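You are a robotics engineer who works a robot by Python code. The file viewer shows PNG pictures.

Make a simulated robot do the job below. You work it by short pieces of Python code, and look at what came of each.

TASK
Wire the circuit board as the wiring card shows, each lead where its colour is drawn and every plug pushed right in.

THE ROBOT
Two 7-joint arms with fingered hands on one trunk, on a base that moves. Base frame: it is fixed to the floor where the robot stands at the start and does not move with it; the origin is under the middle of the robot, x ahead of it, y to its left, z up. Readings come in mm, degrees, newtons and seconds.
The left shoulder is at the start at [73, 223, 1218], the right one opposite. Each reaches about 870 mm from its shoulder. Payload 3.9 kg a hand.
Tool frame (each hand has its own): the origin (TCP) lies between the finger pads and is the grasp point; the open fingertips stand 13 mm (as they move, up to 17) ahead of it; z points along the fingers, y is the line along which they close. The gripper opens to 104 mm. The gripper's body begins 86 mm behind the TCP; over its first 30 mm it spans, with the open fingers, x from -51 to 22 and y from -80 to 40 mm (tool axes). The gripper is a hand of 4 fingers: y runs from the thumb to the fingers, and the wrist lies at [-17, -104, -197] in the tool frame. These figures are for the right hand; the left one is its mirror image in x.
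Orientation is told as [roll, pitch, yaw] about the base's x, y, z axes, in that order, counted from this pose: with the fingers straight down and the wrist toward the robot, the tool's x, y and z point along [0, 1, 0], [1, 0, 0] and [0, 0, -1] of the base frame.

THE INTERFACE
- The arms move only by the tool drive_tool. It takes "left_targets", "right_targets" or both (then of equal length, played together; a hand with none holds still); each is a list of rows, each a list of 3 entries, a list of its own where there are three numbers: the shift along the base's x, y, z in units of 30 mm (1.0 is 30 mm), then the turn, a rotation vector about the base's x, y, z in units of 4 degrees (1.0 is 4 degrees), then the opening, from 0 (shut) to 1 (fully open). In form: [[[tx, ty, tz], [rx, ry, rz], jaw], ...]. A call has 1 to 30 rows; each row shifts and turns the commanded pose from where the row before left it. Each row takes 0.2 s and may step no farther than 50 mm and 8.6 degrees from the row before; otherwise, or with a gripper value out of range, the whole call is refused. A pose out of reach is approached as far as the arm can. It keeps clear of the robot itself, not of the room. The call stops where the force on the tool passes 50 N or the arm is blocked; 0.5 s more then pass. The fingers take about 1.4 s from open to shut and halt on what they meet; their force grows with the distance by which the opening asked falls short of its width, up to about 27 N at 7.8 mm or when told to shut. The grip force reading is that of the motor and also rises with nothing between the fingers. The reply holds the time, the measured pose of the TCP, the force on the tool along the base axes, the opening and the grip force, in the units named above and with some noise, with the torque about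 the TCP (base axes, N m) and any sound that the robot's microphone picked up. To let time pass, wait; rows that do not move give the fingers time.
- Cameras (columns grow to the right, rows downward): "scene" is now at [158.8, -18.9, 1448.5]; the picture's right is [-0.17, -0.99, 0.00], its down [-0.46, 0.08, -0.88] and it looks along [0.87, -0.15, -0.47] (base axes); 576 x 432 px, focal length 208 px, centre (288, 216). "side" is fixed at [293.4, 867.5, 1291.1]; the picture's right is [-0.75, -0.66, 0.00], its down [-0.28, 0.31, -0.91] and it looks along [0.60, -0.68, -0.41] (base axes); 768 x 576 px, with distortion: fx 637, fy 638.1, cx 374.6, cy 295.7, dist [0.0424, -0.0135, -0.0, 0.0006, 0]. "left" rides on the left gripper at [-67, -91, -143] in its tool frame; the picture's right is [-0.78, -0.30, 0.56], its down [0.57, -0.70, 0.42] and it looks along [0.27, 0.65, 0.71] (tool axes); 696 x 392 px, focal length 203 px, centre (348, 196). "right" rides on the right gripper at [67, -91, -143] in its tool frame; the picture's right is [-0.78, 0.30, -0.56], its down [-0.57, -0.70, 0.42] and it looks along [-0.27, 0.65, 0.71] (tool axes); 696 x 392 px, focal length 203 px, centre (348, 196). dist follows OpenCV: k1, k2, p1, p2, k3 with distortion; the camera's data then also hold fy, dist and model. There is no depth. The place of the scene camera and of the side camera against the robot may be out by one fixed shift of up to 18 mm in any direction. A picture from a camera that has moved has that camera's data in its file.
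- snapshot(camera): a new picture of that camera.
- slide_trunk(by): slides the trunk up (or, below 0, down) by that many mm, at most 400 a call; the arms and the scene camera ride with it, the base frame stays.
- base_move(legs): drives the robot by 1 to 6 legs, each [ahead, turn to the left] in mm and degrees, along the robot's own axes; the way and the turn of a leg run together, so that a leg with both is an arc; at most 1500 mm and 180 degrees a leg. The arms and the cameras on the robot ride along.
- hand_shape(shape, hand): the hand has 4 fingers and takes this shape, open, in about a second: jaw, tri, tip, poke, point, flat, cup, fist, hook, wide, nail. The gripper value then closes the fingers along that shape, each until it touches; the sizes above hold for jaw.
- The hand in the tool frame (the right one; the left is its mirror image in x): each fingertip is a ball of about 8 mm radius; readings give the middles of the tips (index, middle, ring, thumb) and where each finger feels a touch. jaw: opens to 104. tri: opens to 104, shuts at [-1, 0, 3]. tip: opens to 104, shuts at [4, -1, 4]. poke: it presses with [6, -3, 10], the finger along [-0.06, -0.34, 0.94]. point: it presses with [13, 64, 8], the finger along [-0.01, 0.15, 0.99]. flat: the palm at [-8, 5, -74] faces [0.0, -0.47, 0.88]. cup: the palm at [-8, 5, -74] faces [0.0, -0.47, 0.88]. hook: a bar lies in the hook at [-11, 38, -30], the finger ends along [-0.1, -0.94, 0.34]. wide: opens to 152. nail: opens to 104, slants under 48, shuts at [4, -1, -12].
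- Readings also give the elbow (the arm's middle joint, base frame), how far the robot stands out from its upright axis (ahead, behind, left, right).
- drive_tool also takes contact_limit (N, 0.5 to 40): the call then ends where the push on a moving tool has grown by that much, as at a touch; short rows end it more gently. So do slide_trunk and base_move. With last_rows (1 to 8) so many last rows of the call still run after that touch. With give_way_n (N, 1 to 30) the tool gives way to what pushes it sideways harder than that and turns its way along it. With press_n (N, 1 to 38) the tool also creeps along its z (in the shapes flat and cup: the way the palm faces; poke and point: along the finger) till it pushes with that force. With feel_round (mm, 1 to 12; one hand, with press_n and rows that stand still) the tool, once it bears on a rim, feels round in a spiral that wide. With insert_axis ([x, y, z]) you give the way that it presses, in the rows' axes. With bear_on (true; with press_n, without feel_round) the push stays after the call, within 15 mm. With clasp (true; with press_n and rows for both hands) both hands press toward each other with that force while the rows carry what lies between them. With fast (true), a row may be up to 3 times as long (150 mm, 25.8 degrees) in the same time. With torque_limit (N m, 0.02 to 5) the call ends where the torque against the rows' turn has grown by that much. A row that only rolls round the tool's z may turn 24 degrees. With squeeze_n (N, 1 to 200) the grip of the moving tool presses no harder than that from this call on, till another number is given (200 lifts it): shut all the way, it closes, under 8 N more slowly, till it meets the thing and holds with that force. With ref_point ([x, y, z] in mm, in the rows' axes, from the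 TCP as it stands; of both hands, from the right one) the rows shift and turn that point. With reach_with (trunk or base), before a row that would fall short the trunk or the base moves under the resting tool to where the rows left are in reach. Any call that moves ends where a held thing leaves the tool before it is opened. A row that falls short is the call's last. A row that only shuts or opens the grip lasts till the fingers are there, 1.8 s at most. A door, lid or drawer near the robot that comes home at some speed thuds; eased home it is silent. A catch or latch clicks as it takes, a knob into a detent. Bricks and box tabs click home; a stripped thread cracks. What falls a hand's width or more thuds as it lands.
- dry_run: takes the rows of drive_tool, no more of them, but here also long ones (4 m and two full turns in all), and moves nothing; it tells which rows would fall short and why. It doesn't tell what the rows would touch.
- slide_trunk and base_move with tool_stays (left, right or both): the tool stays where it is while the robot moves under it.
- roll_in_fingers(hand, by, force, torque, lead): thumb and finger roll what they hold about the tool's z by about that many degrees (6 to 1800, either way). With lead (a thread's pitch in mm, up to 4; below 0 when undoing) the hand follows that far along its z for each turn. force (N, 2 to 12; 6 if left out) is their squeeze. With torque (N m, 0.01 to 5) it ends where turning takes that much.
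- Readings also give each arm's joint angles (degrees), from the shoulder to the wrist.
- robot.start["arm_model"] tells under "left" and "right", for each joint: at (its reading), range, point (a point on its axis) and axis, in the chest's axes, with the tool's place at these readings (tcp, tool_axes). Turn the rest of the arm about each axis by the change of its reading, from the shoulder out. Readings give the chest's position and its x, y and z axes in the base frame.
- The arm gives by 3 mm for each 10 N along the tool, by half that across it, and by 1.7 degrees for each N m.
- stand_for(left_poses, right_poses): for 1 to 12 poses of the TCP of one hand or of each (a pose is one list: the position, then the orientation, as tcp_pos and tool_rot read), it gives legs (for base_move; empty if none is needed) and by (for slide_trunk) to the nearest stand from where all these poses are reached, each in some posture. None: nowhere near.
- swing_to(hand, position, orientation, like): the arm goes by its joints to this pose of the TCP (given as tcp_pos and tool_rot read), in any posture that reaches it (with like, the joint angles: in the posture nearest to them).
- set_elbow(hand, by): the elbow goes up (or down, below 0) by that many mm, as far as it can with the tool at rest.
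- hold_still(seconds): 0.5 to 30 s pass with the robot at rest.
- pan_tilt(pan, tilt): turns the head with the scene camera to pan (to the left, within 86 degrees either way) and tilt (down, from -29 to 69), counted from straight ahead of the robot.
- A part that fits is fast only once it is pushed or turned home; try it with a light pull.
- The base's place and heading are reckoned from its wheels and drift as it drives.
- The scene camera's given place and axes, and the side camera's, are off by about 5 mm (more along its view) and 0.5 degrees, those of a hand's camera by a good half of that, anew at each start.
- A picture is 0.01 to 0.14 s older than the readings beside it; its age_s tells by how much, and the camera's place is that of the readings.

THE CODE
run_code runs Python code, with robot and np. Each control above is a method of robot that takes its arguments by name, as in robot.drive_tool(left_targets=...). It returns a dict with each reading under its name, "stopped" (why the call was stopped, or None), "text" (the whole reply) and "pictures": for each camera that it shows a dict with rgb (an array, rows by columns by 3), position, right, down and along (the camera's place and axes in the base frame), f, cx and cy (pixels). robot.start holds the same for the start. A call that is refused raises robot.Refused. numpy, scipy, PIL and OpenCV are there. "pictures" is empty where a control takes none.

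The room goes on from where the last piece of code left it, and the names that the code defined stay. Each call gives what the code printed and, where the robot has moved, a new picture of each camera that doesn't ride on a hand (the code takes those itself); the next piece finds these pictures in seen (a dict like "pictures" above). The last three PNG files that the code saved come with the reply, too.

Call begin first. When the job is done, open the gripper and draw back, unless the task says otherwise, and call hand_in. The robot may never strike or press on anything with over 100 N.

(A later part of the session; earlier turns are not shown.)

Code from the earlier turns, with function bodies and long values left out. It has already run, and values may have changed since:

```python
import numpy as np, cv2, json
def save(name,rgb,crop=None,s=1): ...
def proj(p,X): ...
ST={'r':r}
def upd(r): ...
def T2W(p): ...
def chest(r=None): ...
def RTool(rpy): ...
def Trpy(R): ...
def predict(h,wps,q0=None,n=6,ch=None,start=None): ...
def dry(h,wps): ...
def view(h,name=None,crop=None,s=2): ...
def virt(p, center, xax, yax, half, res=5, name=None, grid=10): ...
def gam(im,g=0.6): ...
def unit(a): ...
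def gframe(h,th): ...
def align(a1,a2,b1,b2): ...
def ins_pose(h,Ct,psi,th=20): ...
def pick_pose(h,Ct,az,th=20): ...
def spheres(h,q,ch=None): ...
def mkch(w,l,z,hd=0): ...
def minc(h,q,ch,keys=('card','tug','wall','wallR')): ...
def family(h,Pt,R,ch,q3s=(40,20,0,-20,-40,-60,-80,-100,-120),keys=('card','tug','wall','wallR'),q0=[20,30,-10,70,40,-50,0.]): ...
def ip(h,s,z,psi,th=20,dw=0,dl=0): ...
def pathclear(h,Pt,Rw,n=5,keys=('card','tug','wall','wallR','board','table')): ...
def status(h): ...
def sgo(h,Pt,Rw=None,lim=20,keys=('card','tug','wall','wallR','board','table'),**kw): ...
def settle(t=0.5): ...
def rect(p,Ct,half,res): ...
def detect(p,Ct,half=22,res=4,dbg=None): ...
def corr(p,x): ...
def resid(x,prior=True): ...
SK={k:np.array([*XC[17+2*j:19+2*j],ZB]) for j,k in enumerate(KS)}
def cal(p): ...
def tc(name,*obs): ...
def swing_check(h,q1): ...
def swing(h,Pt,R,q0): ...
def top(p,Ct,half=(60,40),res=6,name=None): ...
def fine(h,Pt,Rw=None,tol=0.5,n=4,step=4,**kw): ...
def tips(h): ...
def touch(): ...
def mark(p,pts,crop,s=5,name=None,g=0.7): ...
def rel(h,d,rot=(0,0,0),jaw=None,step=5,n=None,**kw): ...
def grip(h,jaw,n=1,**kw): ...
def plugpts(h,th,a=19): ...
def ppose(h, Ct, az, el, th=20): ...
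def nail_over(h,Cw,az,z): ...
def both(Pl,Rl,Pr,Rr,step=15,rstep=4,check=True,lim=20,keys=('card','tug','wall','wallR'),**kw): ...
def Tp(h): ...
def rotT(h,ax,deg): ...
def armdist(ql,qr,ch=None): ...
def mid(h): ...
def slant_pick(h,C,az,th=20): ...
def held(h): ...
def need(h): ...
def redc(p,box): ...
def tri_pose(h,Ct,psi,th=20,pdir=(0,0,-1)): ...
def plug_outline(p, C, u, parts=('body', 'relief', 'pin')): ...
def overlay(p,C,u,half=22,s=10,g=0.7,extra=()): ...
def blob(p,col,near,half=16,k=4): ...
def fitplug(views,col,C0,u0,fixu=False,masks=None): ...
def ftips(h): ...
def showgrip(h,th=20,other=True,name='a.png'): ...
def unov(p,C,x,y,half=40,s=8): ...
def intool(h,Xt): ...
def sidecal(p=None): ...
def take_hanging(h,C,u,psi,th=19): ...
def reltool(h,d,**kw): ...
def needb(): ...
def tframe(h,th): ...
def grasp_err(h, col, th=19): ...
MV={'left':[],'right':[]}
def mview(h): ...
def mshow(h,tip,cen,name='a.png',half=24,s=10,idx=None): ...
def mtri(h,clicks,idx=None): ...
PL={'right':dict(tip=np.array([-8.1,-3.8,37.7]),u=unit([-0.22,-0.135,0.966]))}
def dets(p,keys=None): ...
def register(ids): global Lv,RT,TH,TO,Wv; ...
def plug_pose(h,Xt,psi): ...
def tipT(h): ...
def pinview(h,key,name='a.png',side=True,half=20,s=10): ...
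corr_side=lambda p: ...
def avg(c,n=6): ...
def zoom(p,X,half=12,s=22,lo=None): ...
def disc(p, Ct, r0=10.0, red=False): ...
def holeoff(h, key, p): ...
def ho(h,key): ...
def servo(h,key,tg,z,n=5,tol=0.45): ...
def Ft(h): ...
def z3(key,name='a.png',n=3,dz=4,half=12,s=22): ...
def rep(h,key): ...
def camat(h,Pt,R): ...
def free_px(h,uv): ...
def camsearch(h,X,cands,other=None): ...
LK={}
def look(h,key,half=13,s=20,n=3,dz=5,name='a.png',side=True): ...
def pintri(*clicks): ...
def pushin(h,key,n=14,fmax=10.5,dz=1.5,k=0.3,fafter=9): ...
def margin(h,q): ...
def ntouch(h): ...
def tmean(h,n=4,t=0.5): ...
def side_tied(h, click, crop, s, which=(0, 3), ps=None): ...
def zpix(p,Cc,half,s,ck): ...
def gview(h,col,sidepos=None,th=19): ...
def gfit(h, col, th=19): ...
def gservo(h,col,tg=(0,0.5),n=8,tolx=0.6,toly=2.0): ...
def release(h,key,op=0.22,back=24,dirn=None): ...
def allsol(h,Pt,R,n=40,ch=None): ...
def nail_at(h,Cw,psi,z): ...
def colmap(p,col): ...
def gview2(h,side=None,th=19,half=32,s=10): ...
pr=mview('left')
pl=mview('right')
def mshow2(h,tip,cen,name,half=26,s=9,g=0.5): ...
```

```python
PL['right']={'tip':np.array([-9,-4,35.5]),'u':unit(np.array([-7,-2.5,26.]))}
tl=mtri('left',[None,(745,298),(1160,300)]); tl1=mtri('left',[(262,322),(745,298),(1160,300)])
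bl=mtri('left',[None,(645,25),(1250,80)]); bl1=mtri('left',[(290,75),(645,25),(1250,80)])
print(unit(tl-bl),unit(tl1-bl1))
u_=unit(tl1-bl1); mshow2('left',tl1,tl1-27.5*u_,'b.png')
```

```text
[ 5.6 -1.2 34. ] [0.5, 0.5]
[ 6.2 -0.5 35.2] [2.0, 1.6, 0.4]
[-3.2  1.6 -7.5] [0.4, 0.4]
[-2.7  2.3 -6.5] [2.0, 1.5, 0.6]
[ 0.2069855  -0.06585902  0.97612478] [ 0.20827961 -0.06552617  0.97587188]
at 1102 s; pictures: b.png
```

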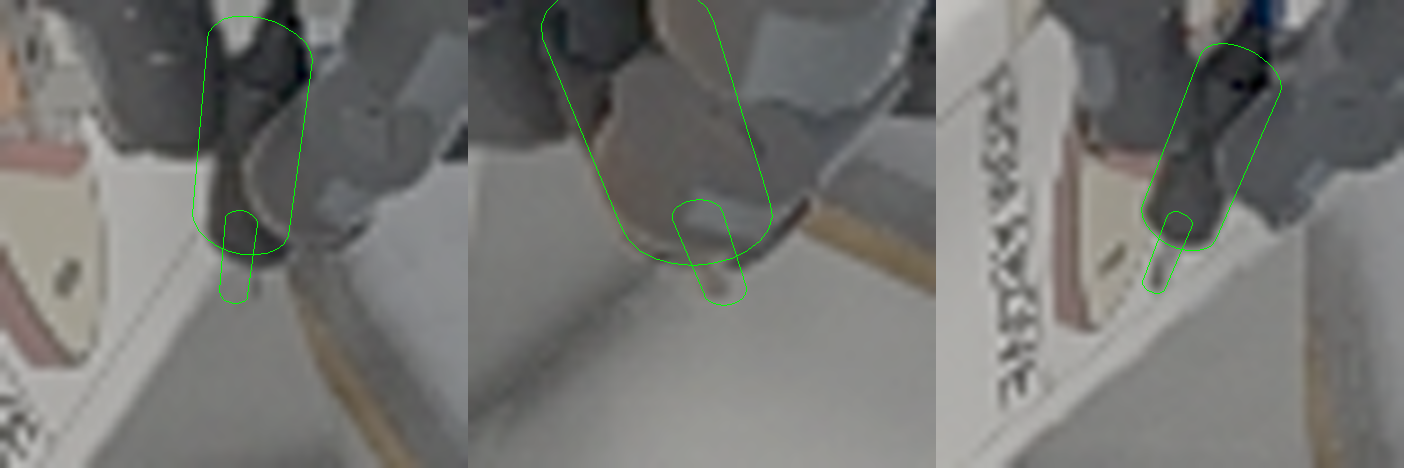

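```python
PL['left']={'tip':np.array([5.8,-1.2,34.3]),'u':unit(np.array([0.2,-0.075,0.977]))}
for dzc in (0,-50):
  ch=(chest()[0]+[0,0,dzc],chest()[1]); print('chest',dzc)
  for h,key,psis in (('right','lampR',(0,10,20,30,40,50)),('left','batM',(-20,-30,-40,-50,-60))):
    for psi in psis:
        Pt,R=plug_pose(h,SK[key]+[0,0,-15],psi)
        f=family(h,Pt,R,ch,q3s=(-20,-35,-50,-65,-80,-95) if h=='right' else (-50,-65,-80,-95,-110),q0=[28,25,-60,58,60,-17,0])
        print(h,psi,[(int(q[2]),int(q[3]),int(q[4]),int(q[5]),c[0],c[1][:2]) for q,c in f])
```

```text
chest 0
right 0 [(-20, 76, 35, -24, 51, 'ca'), (-35, 75, 28, -16, 66, 'ca'), (-50, 71, 4, -7, 69, 'wa')]
right 10 [(-20, 75, 55, -28, 69, 'wa'), (-35, 75, 58, -19, 69, 'wa'), (-50, 75, 52, -10, 69, 'wa'), (-95, 75, 129, 9, 69, 'wa')]
right 20 [(-20, 70, 71, -34, 65, 'wa'), (-35, 71, 82, -25, 65, 'wa'), (-50, 72, 93, -17, 65, 'wa'), (-65, 71, 113, -11, 65, 'wa'), (-80, 64, 157, -11, 65, 'wa')]
right 30 [(-20, 64, 82, -42, 58, 'wa'), (-35, 64, 96, -34, 58, 'wa'), (-50, 63, 112, -27, 58, 'wa'), (-65, 61, 133, -23, 58, 'wa'), (-80, 56, 158, -23, 58, 'wa')]
right 40 [(-20, 55, 87, -51, 52, 'wa'), (-35, 55, 103, -44, 52, 'wa'), (-50, 54, 119, -39, 52, 'wa'), (-65, 51, 137, -35, 52, 'wa'), (-80, 47, 156, -35, 52, 'wa')]
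right 50 [(-20, 43, 90, -59, 48, 'wa'), (-35, 42, 105, -54, 48, 'wa'), (-50, 41, 121, -50, 48, 'wa'), (-65, 37, 138, -48, 48, 'wa'), (-80, 33, 155, -48, 48, 'wa')]
left -20 [(-50, 34, -12, -20, 16, 'ca'), (-65, 35, -8, -20, 22, 'ca'), (-80, 36, -6, -19, 33, 'ca'), (-95, 37, -4, -18, 45, 'ca'), (-110, 37, -4, -17, 54, 'wa')]
left -30 [(-50, 36, 11, -19, 25, 'ca'), (-65, 37, 12, -17, 32, 'ca'), (-80, 37, 11, -14, 42, 'ca'), (-95, 35, 3, -10, 48, 'wa'), (-110, 28, -26, -2, 48, 'wa')]
left -40 [(-50, 36, 37, -21, 42, 'ca'), (-65, 37, 42, -17, 42, 'wa'), (-80, 38, 44, -13, 42, 'wa'), (-95, 37, 40, -7, 42, 'wa')]
left -50 [(-50, 25, 68, -25, 38, 'wa'), (-65, 27, 79, -21, 38, 'wa'), (-80, 28, 95, -17, 38, 'wa'), (-95, 22, 125, -16, 39, 'wa')]
left -60 []
chest -50
right 0 [(-20, 88, 31, -30, 58, 'ca'), (-35, 87, 24, -21, 69, 'wa'), (-50, 84, 8, -14, 69, 'wa'), (-65, 77, -30, -6, 69, 'wa')]
right 10 [(-20, 86, 50, -32, 69, 'wa'), (-35, 86, 49, -22, 69, 'wa'), (-50, 86, 41, -12, 69, 'wa'), (-65, 79, 3, -1, 69, 'wa'), (-95, 83, 156, 6, 69, 'wa')]
right 20 [(-20, 83, 66, -37, 65, 'wa'), (-35, 84, 73, -26, 65, 'wa'), (-50, 84, 79, -17, 65, 'wa'), (-65, 85, 82, -8, 65, 'wa'), (-80, 85, 78, 0, 65, 'wa'), (-95, 85, 96, 4, 65, 'wa')]
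right 30 [(-20, 77, 77, -44, 58, 'wa'), (-35, 78, 90, -34, 58, 'wa'), (-50, 78, 103, -25, 58, 'wa'), (-65, 77, 121, -19, 58, 'wa'), (-80, 74, 146, -17, 58, 'wa')]
right 40 [(-20, 71, 85, -52, 52, 'wa'), (-35, 71, 99, -43, 52, 'wa'), (-50, 70, 114, -36, 52, 'wa'), (-65, 69, 130, -31, 52, 'wa'), (-80, 66, 150, -29, 52, 'wa')]
right 50 [(-20, 63, 88, -60, 48, 'wa'), (-35, 63, 102, -52, 48, 'wa'), (-50, 62, 117, -46, 48, 'wa'), (-65, 60, 133, -42, 48, 'wa'), (-80, 57, 149, -40, 48, 'wa')]
left -20 [(-50, 55, -5, -33, -17, 'ca'), (-65, 56, -1, -32, -4, 'ca'), (-80, 57, 1, -31, 19, 'ca'), (-95, 58, 3, -29, 45, 'ca'), (-110, 58, 3, -26, 54, 'wa')]
left -30 [(-50, 56, 10, -32, -11, 'ca'), (-65, 57, 12, -28, 6, 'ca'), (-80, 57, 13, -25, 30, 'ca'), (-95, 57, 9, -20, 48, 'wa'), (-110, 55, 2, -16, 48, 'wa')]
left -40 [(-50, 56, 27, -32, 2, 'ca'), (-65, 57, 31, -27, 19, 'ca'), (-80, 57, 32, -21, 42, 'ca'), (-95, 56, 26, -14, 42, 'wa'), (-110, 52, 6, -6, 42, 'wa')]
left -50 [(-50, 52, 45, -34, 19, 'ca'), (-65, 54, 52, -28, 36, 'wa'), (-80, 55, 58, -20, 30, 'wa'), (-95, 56, 60, -12, 25, 'wa'), (-110, 54, 50, -3, 26, 'wa')]
left -60 [(-50, 45, 62, -38, 30, 'wa'), (-65, 47, 74, -31, 25, 'wa'), (-80, 48, 89, -24, 23, 'wa'), (-95, 47, 110, -18, 27, 'wa'), (-110, 39, 150, -17, 36, 'wa')]
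at 1102 s; pictures: none, as the robot has not moved
```

```python
psiL=-32; psiR=30
Rl=plug_pose('left',SK['batM'],psiL)[1]; Rr=plug_pose('right',SK['lampR'],psiR)[1]; print(Trpy(Rl),Trpy(Rr))
both([470,370,1070],Rl,[470,210,1070],Rr,step=10,rstep=3); needb()
r=upd(robot.slide_trunk(by=-40)); needb()
r=upd(robot.set_elbow(hand='left',by=150)); status('left'); status('right'); needb()
wl=[plug_pose('left',SK['batM']+[-10,30,150],psiL)]+[plug_pose('left',SK['batM']+[0,0,dz],psiL) for dz in (80,25,-15)]
q=predict('left',wl)
wr=[([480,130,980],Rr),([485,105,920],Rr),([490,105,885],Rr)]
qr=predict('right',wr); print(armdist(q,qr),proj(camat('right',*wr[-1]),T2W(SK['batM'])))
```

```text
[-11.6  -4.3 -32. ] [15.1 -5.3 30. ]
left T [ 468.2  371.3 1070.8] [-11.6  -4.4 -32.1] clear (84, 'wall', 'ring') q [ 26  36 -50 117  30 -60  38] F [ 1.   0.2 -0.4] w 0.6 g 8.9
right T [ 469.7  209.1 1069.5] [14.9 -5.8 30.1] clear (83, 'wall', 'ring') q [ 13  69 -35 123  61 -39  22] F [-1.2  0.7 -0.4] w 2.5 g 8.4
left T [ 468.8  370.5 1032.1] [-11.8  -4.5 -31.9] clear (84, 'wall', 'ring') q [ 59  55 -86 118  29 -39  72] F [-0.1 -0.1  0.3] w 0.6 g 8.2
right T [ 470.9  210.7 1028.8] [14.8 -5.6 30.2] clear (83, 'wall', 'ring') q [ 14  70 -36 123  61 -38  22] F [-0.1  0.6  0.1] w 2.5 g 8.2
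-> [495.67 280.42 974.36] err 0.0 q [ 59.  33. -87.  97.  26. -39.  74.] {'wall': (57, 'ring')}
-> [505.67 250.42 904.36] err 0.0 q [ 54.  22. -89.  79.  21. -33.  74.] {'wall': (47, 'ring')}
-> [505.67 250.42 849.36] err 0.0 q [ 50.  15. -90.  66.  16. -26.  74.] {'card': (75, 'fore'), 'board': (68, 'thumb'), 'wall': (47, 'ring'), 'face': (77, 'fore')}
-> [505.67 250.42 809.36] err 0.0 q [ 46.   9. -90.  55.  14. -20.  74.] {'card': (48, 'fore'), 'table': (59, 'thumb'), 'board': (28, 'thumb'), 'wall': (47, 'ring'), 'face': (50, 'fore')}
-> [480, 130, 980] err 0.0 q [ 12.  73. -35. 112.  81. -32.  -0.] {'wall': (72, 'ring')}
-> [485, 105, 920] err 0.0 q [ 12.  67. -37. 100.  87. -31. -14.] {'wall': (67, 'ring')}
-> [490, 105, 885] err 0.0 q [ 13.  61. -39.  94.  88. -31. -19.] {'wall': (62, 'ring')}
(104, 'index', 'index') [265.88132515 188.39992198]
at 1108 s; pictures: scene, side
```

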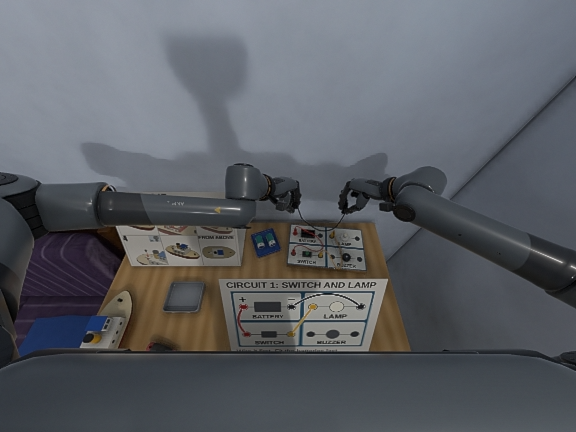

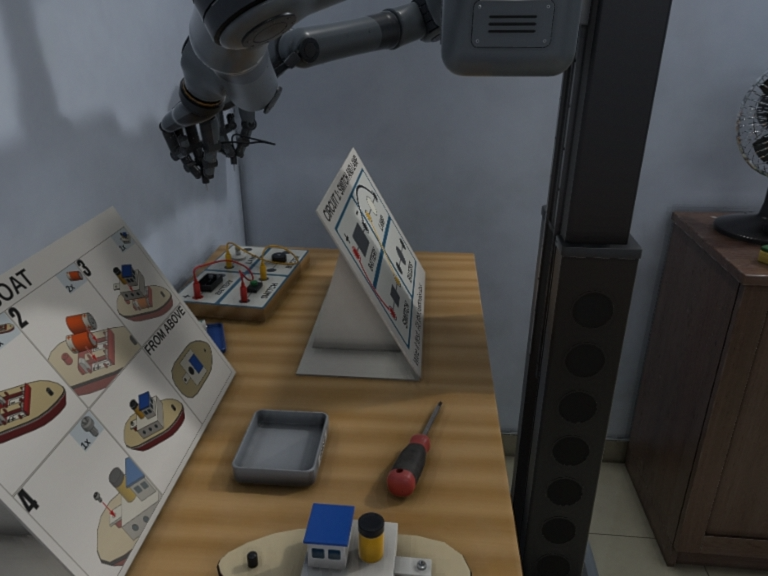

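```python
both(*wl[0],*wr[0],step=9,rstep=3); needb()
both(*wl[1],*wr[1],step=8,rstep=3); needb()
both(*wl[2],[490,115,885],Rr,step=6,rstep=3); needb()
look('left','batM',half=22,s=12,dz=18,name='b.png')
save('a.png',np.vstack([gam(LK['c'][0][0]['rgb'],0.65),gam(LK['c'][1][0]['rgb'],0.65)]),s=1.5)
```

```text
left T [495.1 281.1 974.8] [-11.2  -4.2 -32.2] clear (57, 'wall', 'ring') q [ 59  34 -87  97  26 -40  74] F [-0.8  0.5  0. ] w 0.5 g 8.7
right T [477.5 128.4 980.4] [15.1 -5.4 30. ] clear (74, 'wall', 'ring') q [ 12  73 -36 112  81 -32   0] F [ 0.9 -0.3  0.1] w 2.5 g 8.6
left T [506.3 248.2 904.1] [-11.7  -4.3 -32.1] clear (47, 'wall', 'ring') q [ 55  22 -89  79  21 -32  74] F [-0.5  0.3 -1.1] w 0.5 g 9.1
right T [487.3 105.  919.9] [15.1 -5.4 30. ] clear (66, 'wall', 'ring') q [ 12  66 -38 100  87 -31 -13] F [-0.6  0.6  0.8] w 2.5 g 8.8
left T [507.1 250.6 849.9] [-11.7  -4.4 -32.1] clear (46, 'wall', 'ring') q [ 49  16 -89  67  17 -26  73] F [0.5 0.2 0.2] w 0.5 g 8.3
right T [489.8 117.4 884.6] [15.  -5.2 29.9] clear (64, 'wall', 'ring') q [ 14  61 -40  95  85 -30 -16] F [-0.4  0.7  0.6] w 2.5 g 8.6
left off [1.1 0.  0. ] 73
right off [1.9 1.7 0. ] 81
tip-sock [ 1.3  0.2 25.5] F [ 0.3 -0.3 -0.1] g 7.8 w 0.5 [[-3.7, 6.7, 4.0], [6.0, 3.5, 4.9], None, [0.9, -3.6, 2.9]]
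at 1116 s; pictures: scene, side, b.png, a.png
```

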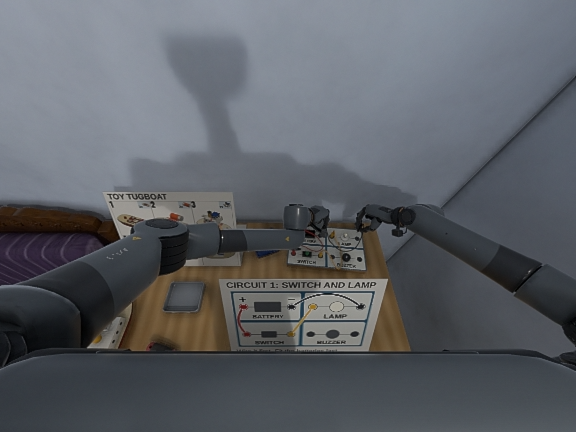

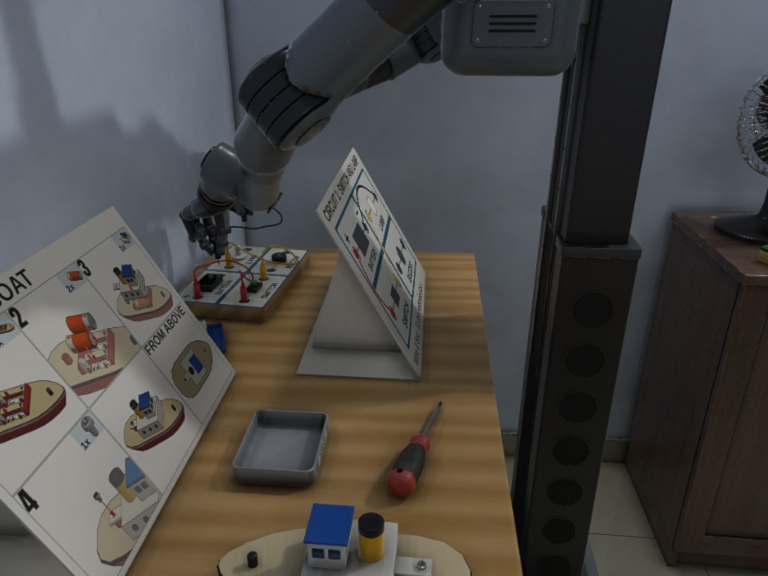

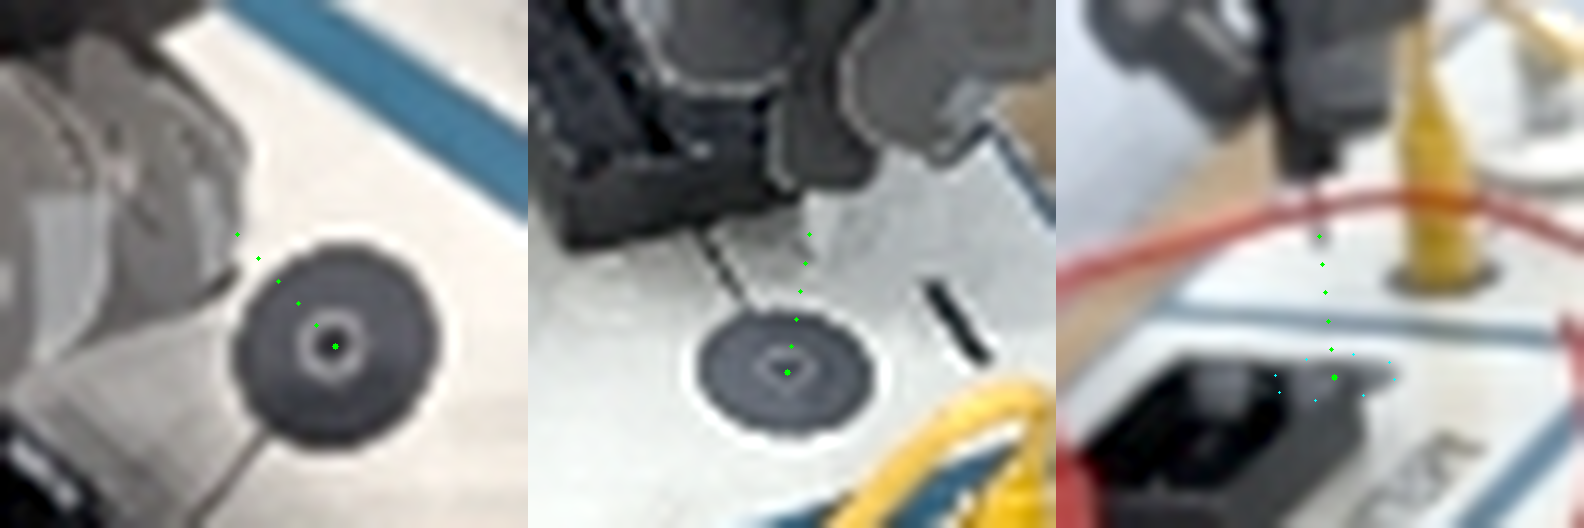

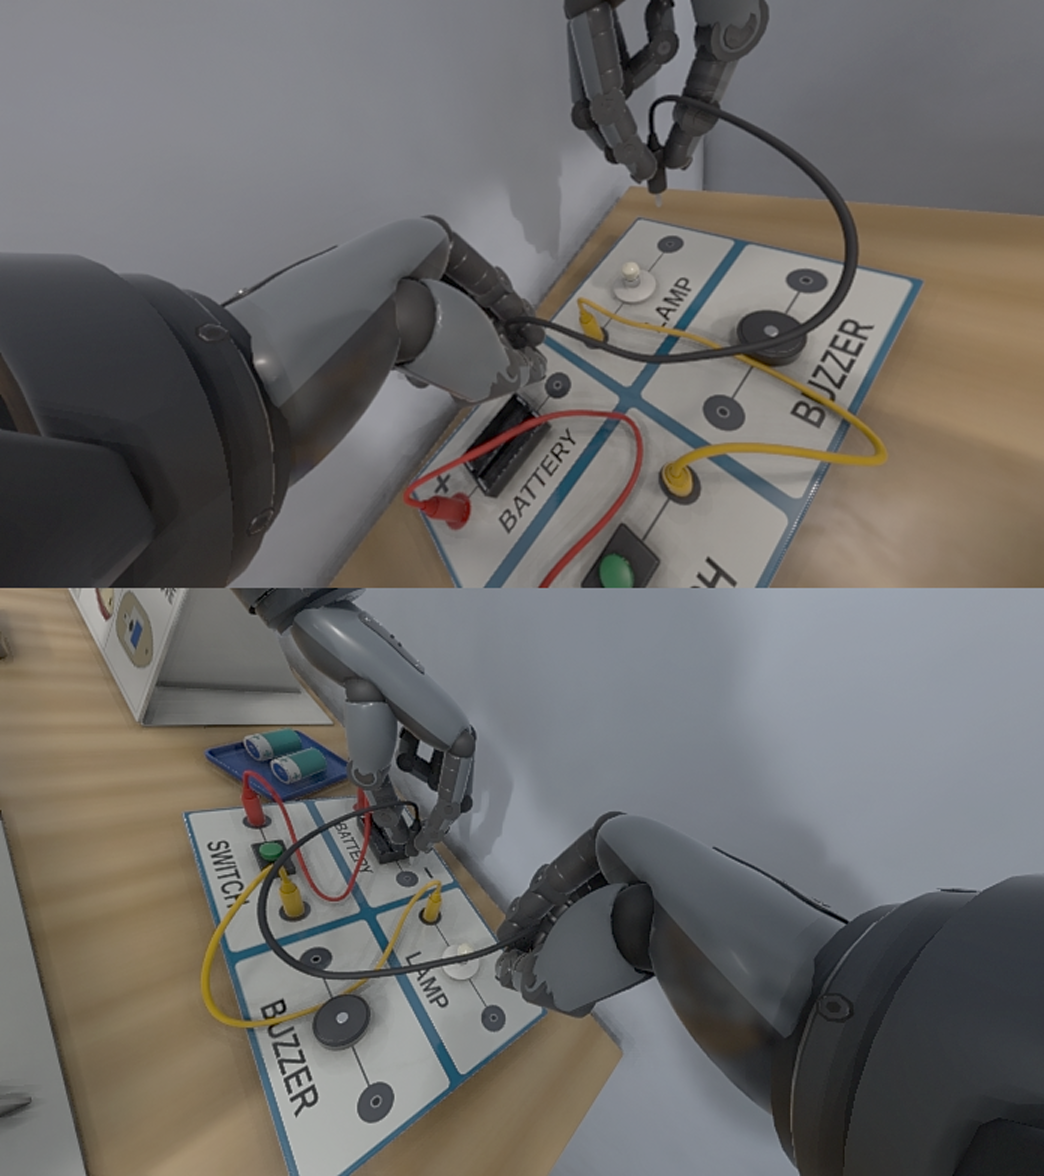

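```python
pintri(None,(800,245),(1320,242))
rel('left',[0,0,-18],step=2.5,contact_limit=2); look('left','batM',dz=7)
p=LK['c'][2][0]; x0,y0,s=LK['c'][2][1]; print('lampL in side zoom',(proj(p,T2W(SK['lampL']))-[x0,y0]+.5)*s)
```

```text
pin-hole [-0.5 -0.1 23.7] [0.5, 0.5]
left off [-0.2 -0.4  0. ] 48
right off [1.9 1.8 0. ] 57
tip-sock [0.4 1.2 7.9] F [-0.2 -0.1 -0.6] g 8.6 w 0.5 [[-4.7, 5.5, 3.4], [5.7, 3.9, 4.7], None, [0.8, -3.3, 2.9]]
lampL in side zoom [463.64722531 157.65026885]
at 1118 s; pictures: scene, side, a.png
```

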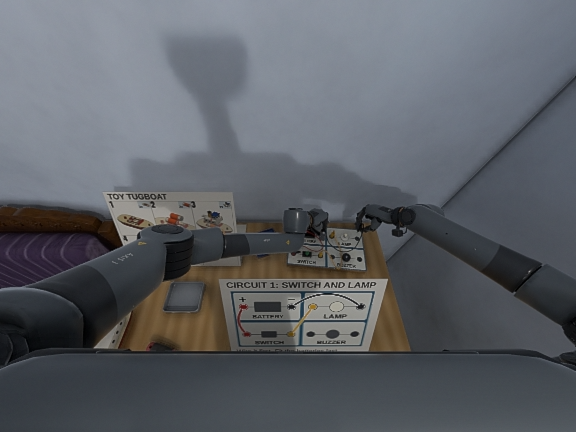

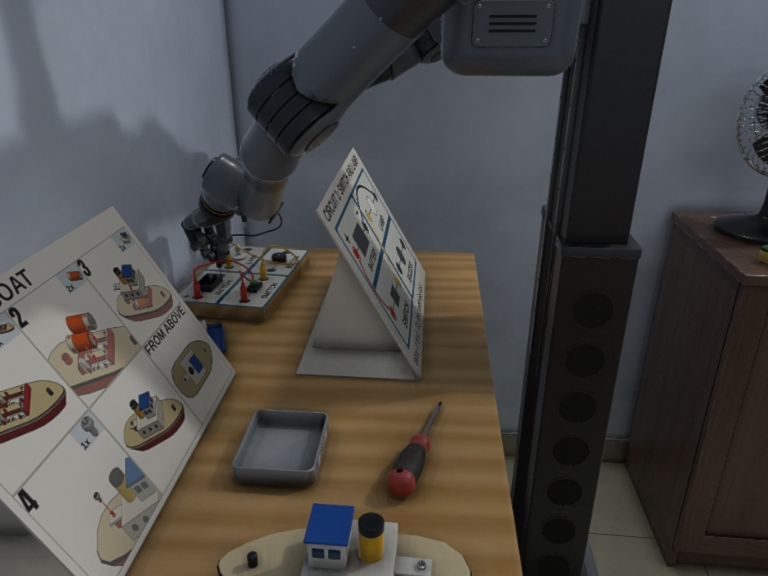

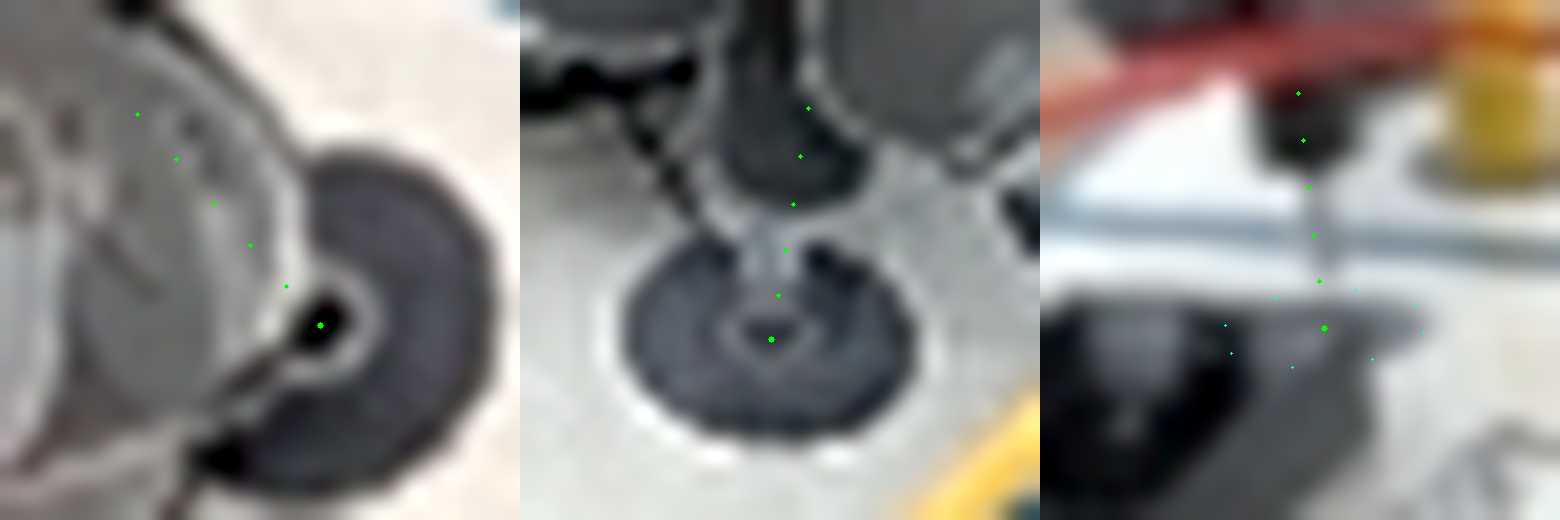

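```python
d=pintri(None,(769,293),(1326,266)); pintri(None,(788,168),(1307,135))
rel('left',[-d[0],-d[1],-(d[2]-2.5)],step=1,contact_limit=2); look('left','batM',dz=5)
```

```text
pin-hole [-0.9 -0.5  6.4] [0.2, 0.2]
pin-hole [-0.7 -0.6 20.2] [0.6, 0.6]
left off [0.5 0.2 0. ] 49
right off [2.  1.9 0. ] 55
tip-sock [1.5 1.6 2.4] F [-0.1 -0.1  0.1] g 8.3 w 0.5 [[-4.7, 5.7, 4.2], [6.0, 4.2, 5.1], None, [1.1, -3.4, 2.4]]
at 1120 s; pictures: scene, side, a.png
```

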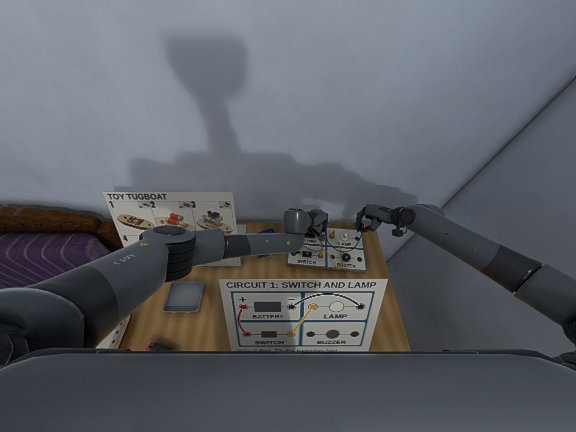

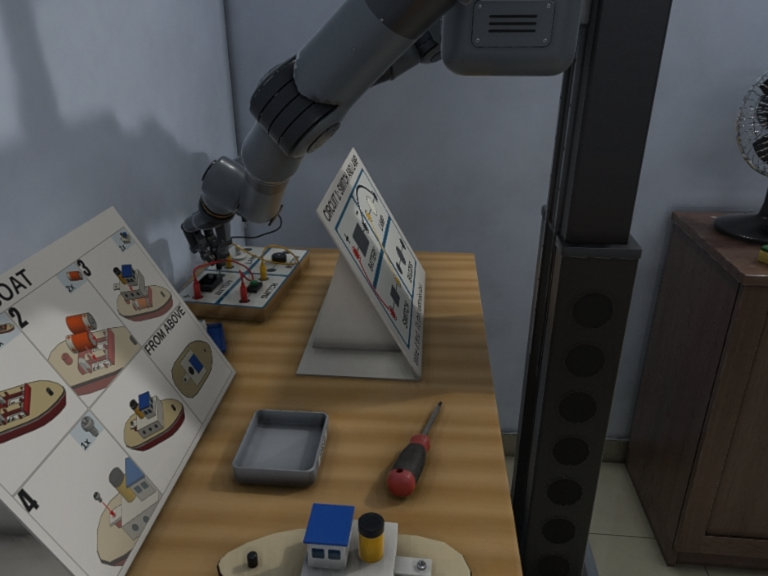

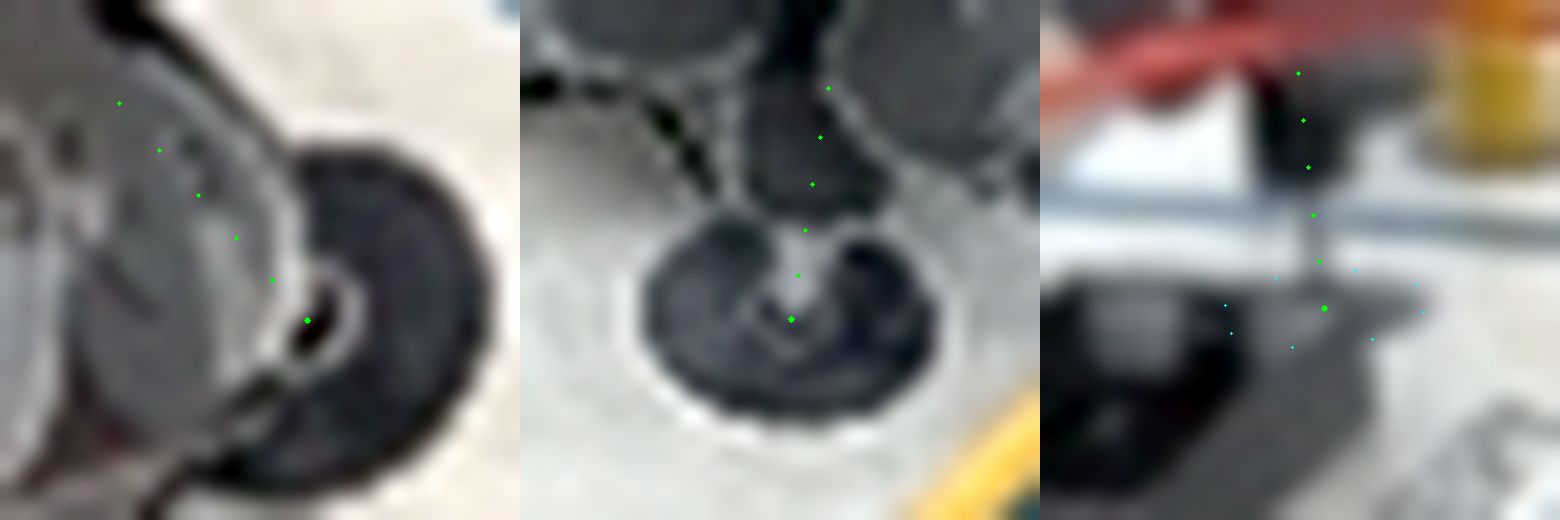

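```python
rel('left',[0,0,-7],step=0.6,contact_limit=2); look('left','batM')
```

```text
stop: stopped in row 12 (left hand): the force on the tool changed by as much as was asked; the commanded pose now l
left off [ 1.3 -0.4  0. ] 47
right off [1.9 1.8 0. ] 46
tip-sock [ 1.   2.1 -2. ] F [-0.5  0.2  0.8] g 8.8 w 0.5 [[-3.6, 6.1, 4.7], [5.1, 4.3, 4.2], None, [0.6, -2.7, 3.3]]
at 1124 s; pictures: scene, side, a.png
```

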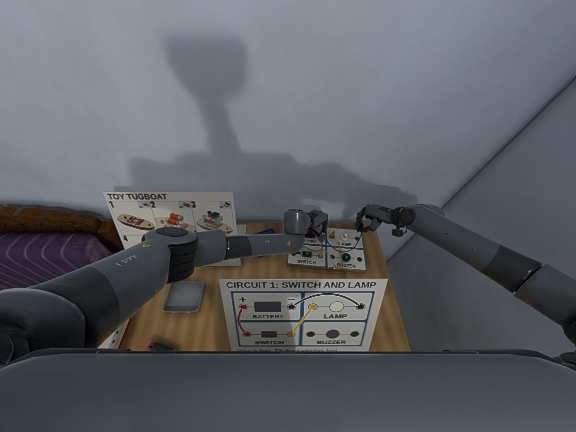

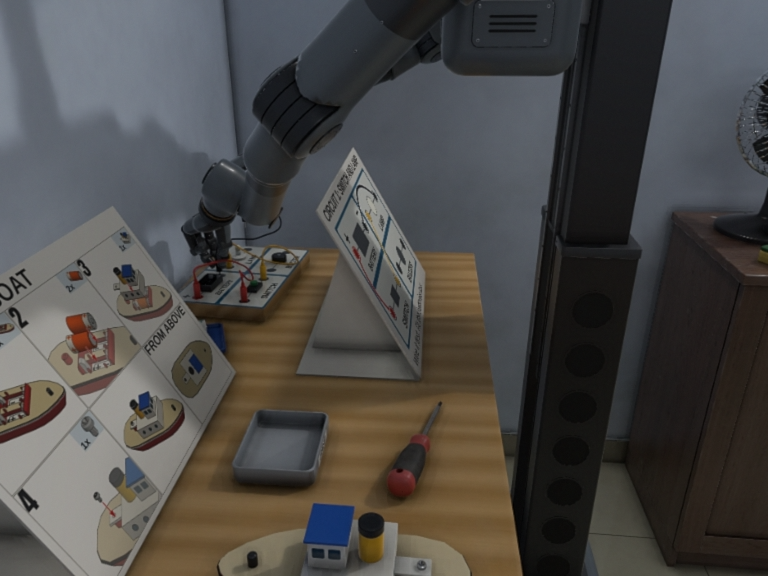

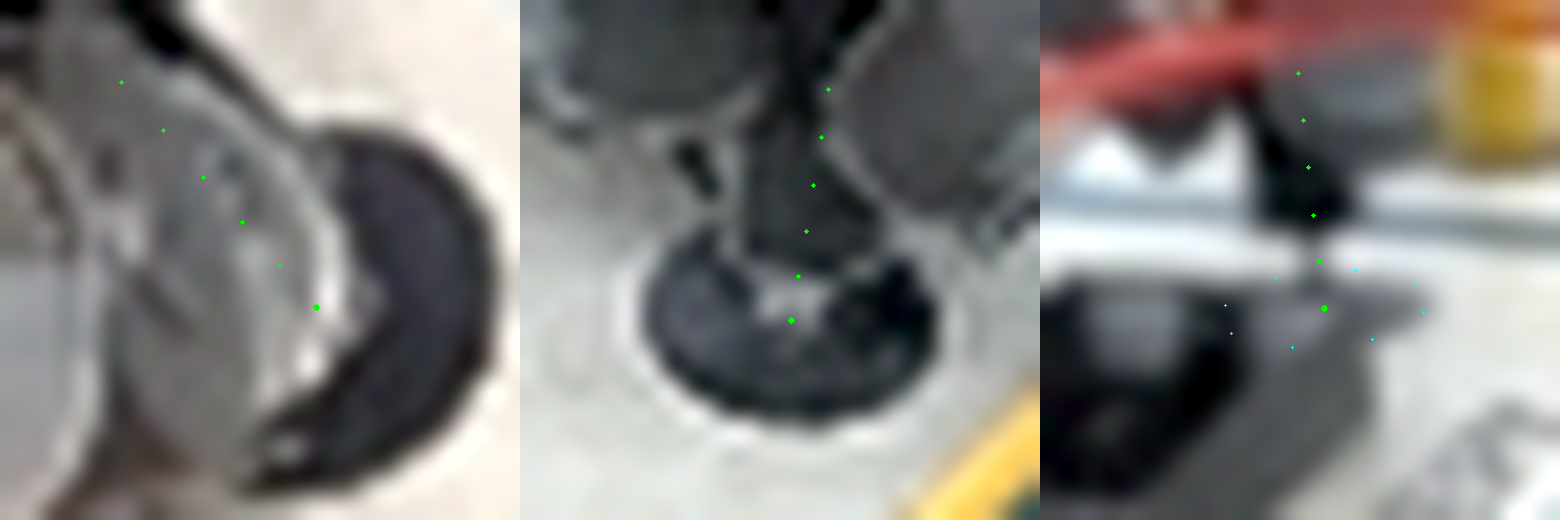

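```python
s=pushin('left','batM',fmax=11.8,n=15); print(s); status('left')
A=z3('batM',half=16,s=16)
```

```text
tip-sock [ 1.1  2.5 -2.8] F [-0.2  0.4  1.9] g 12.5 w 0.6 [[-4.0, 4.7, 4.1], [5.7, 3.3, 6.6], None, [-0.2, -2.9, 3.5]]
tip-sock [ 0.5  1.2 -4.8] F [-0.2  0.6  1.6] g 8.5 w 2.1 [[-4.0, 4.5, 3.8], [6.3, 4.4, 5.2], None, [0.8, -4.3, 3.5]]
tip-sock [ 0.6  1.8 -5.7] F [0.1 0.2 3. ] g 11.9 w 0.0 [[-5.0, 5.2, 3.8], [6.4, 3.6, 6.6], None, [0.3, -3.4, 2.8]]
tip-sock [ 0.2  2.1 -6. ] F [ 0.9 -0.2  3.8] g 12.5 w 0.5 [[-3.6, 4.7, 4.6], [6.5, 5.7, 6.5], None, [0.0, -3.0, 2.5]]
tip-sock [ 1.6  2.7 -6.8] F [-0.3 -0.   6.3] g 11.2 w 0.6 [[-4.3, 5.1, 4.0], [6.2, 3.9, 6.8], None, [-0.1, -2.7, 3.2]]
tip-sock [ 1.6  1.1 -6.6] F [-0.6  0.   7. ] g 12.1 w 0.6 [[-3.9, 5.6, 4.3], [6.6, 3.7, 6.7], None, [-0.3, -3.3, 3.5]]
tip-sock [ 1.   2.3 -7.8] F [0.7 0.  7.9] g 11.9 w 1.0 [[-4.0, 5.9, 4.2], [6.5, 3.6, 8.3], None, [-0.2, -2.3, 3.5]]
  >> heard: snap
tip-sock [  1.2   1.3 -11.2] F [-0.5  0.1  7.1] g 12.3 w 0.0 [[-3.9, 6.3, 2.7], [5.8, 5.3, 8.0], None, [0.4, -3.1, 4.4]]
SNAP
tip-sock [  0.7   1.6 -12.2] F [1.2 0.4 8.3] g 12.2 w 0.0 [[-4.2, 6.5, 4.0], [6.2, 5.5, 9.0], None, [1.2, -3.3, 4.1]]
tip-sock [  1.1   1.2 -12.5] F [-0.5  0.9 11.1] g 12.2 w 0.0 [[-4.3, 5.5, 3.7], [6.3, 4.7, 9.4], None, [0.4, -3.8, 4.1]]
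True
left T [506.7 251.9 811.8] [-11.8  -4.7 -32.2] clear (47, 'card', 'fore') q [ 46  10 -88  55  14 -20  72] F [-0.5  0.9 11.1] w 0.0 g 12.2
at 1136 s; pictures: scene, side, a.png
```

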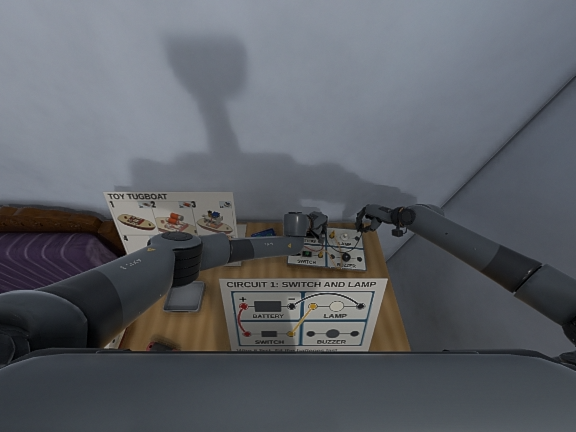

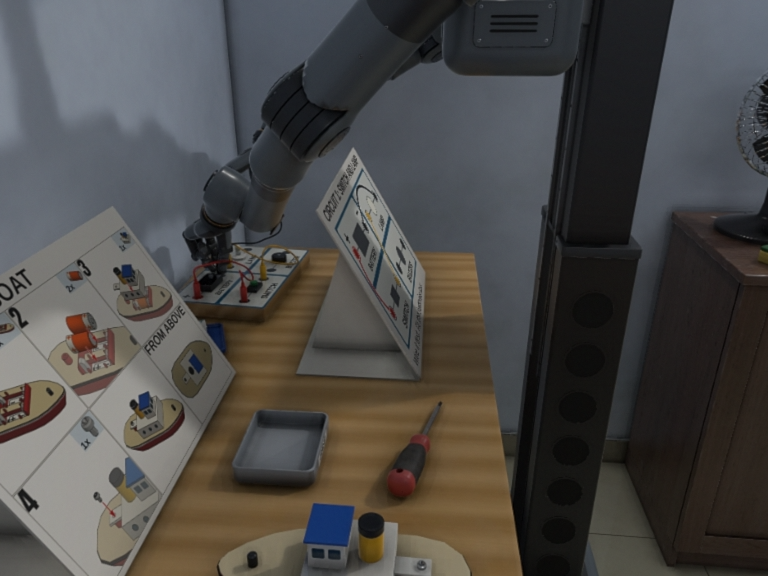

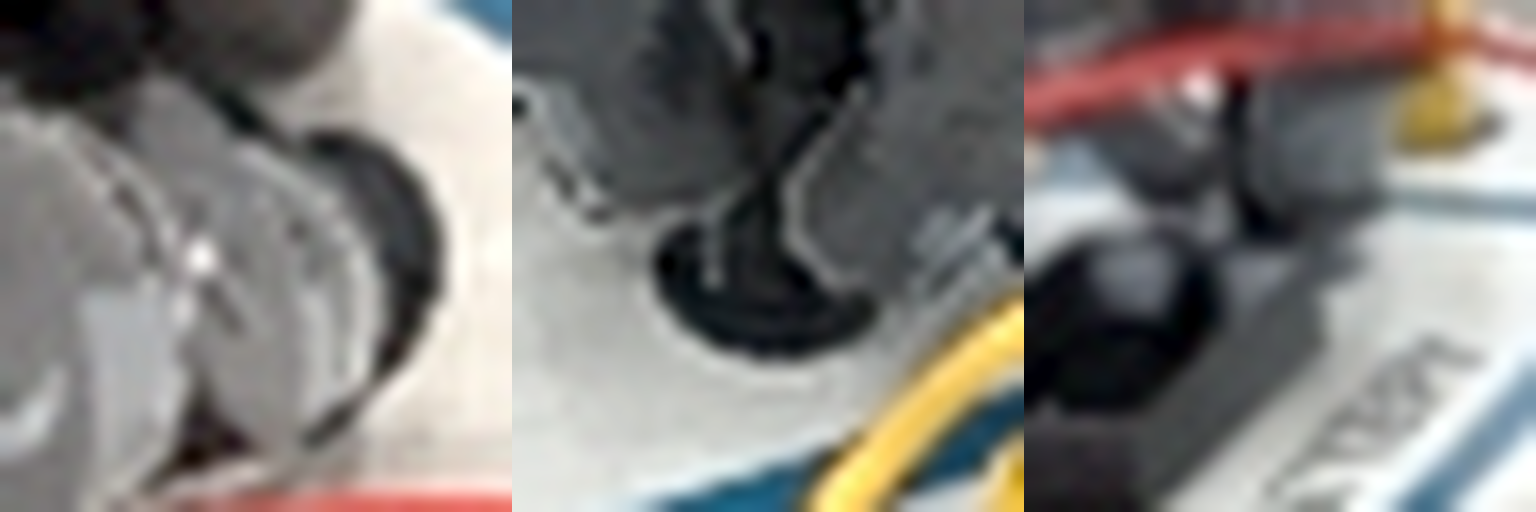

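```python
release('left','batM',op=0.19,back=10); need('right')
A=z3('batM',half=50,s=5,dz=25,name='b.png')
save('a.png',np.vstack([gam(A[0]['rgb'],0.65),gam(A[1]['rgb'],0.65)]),s=1.5)
```

```text
tip-sock [  0.4   0.5 -11.4] F [-1.3 -0.8 -1.3] g 11.8 w 0.0 [[-3.5, 5.5, 3.9], [5.8, 3.9, 7.1], None, [1.3, -3.0, 4.9]]
tip-sock [  1.6   1.1 -12.4] F [ 0.4  0.3 -0.2] g 0.1 w 19.9 None
left T [514.  262.8 865.4] [-11.7  -4.3 -32. ] clear (37, 'wall', 'ring') q [ 50  19 -88  71  20 -27  70] F [0.8 0.4 0.1] w 32.2 g 0.1
at 1149 s; pictures: scene, side, b.png, a.png
```

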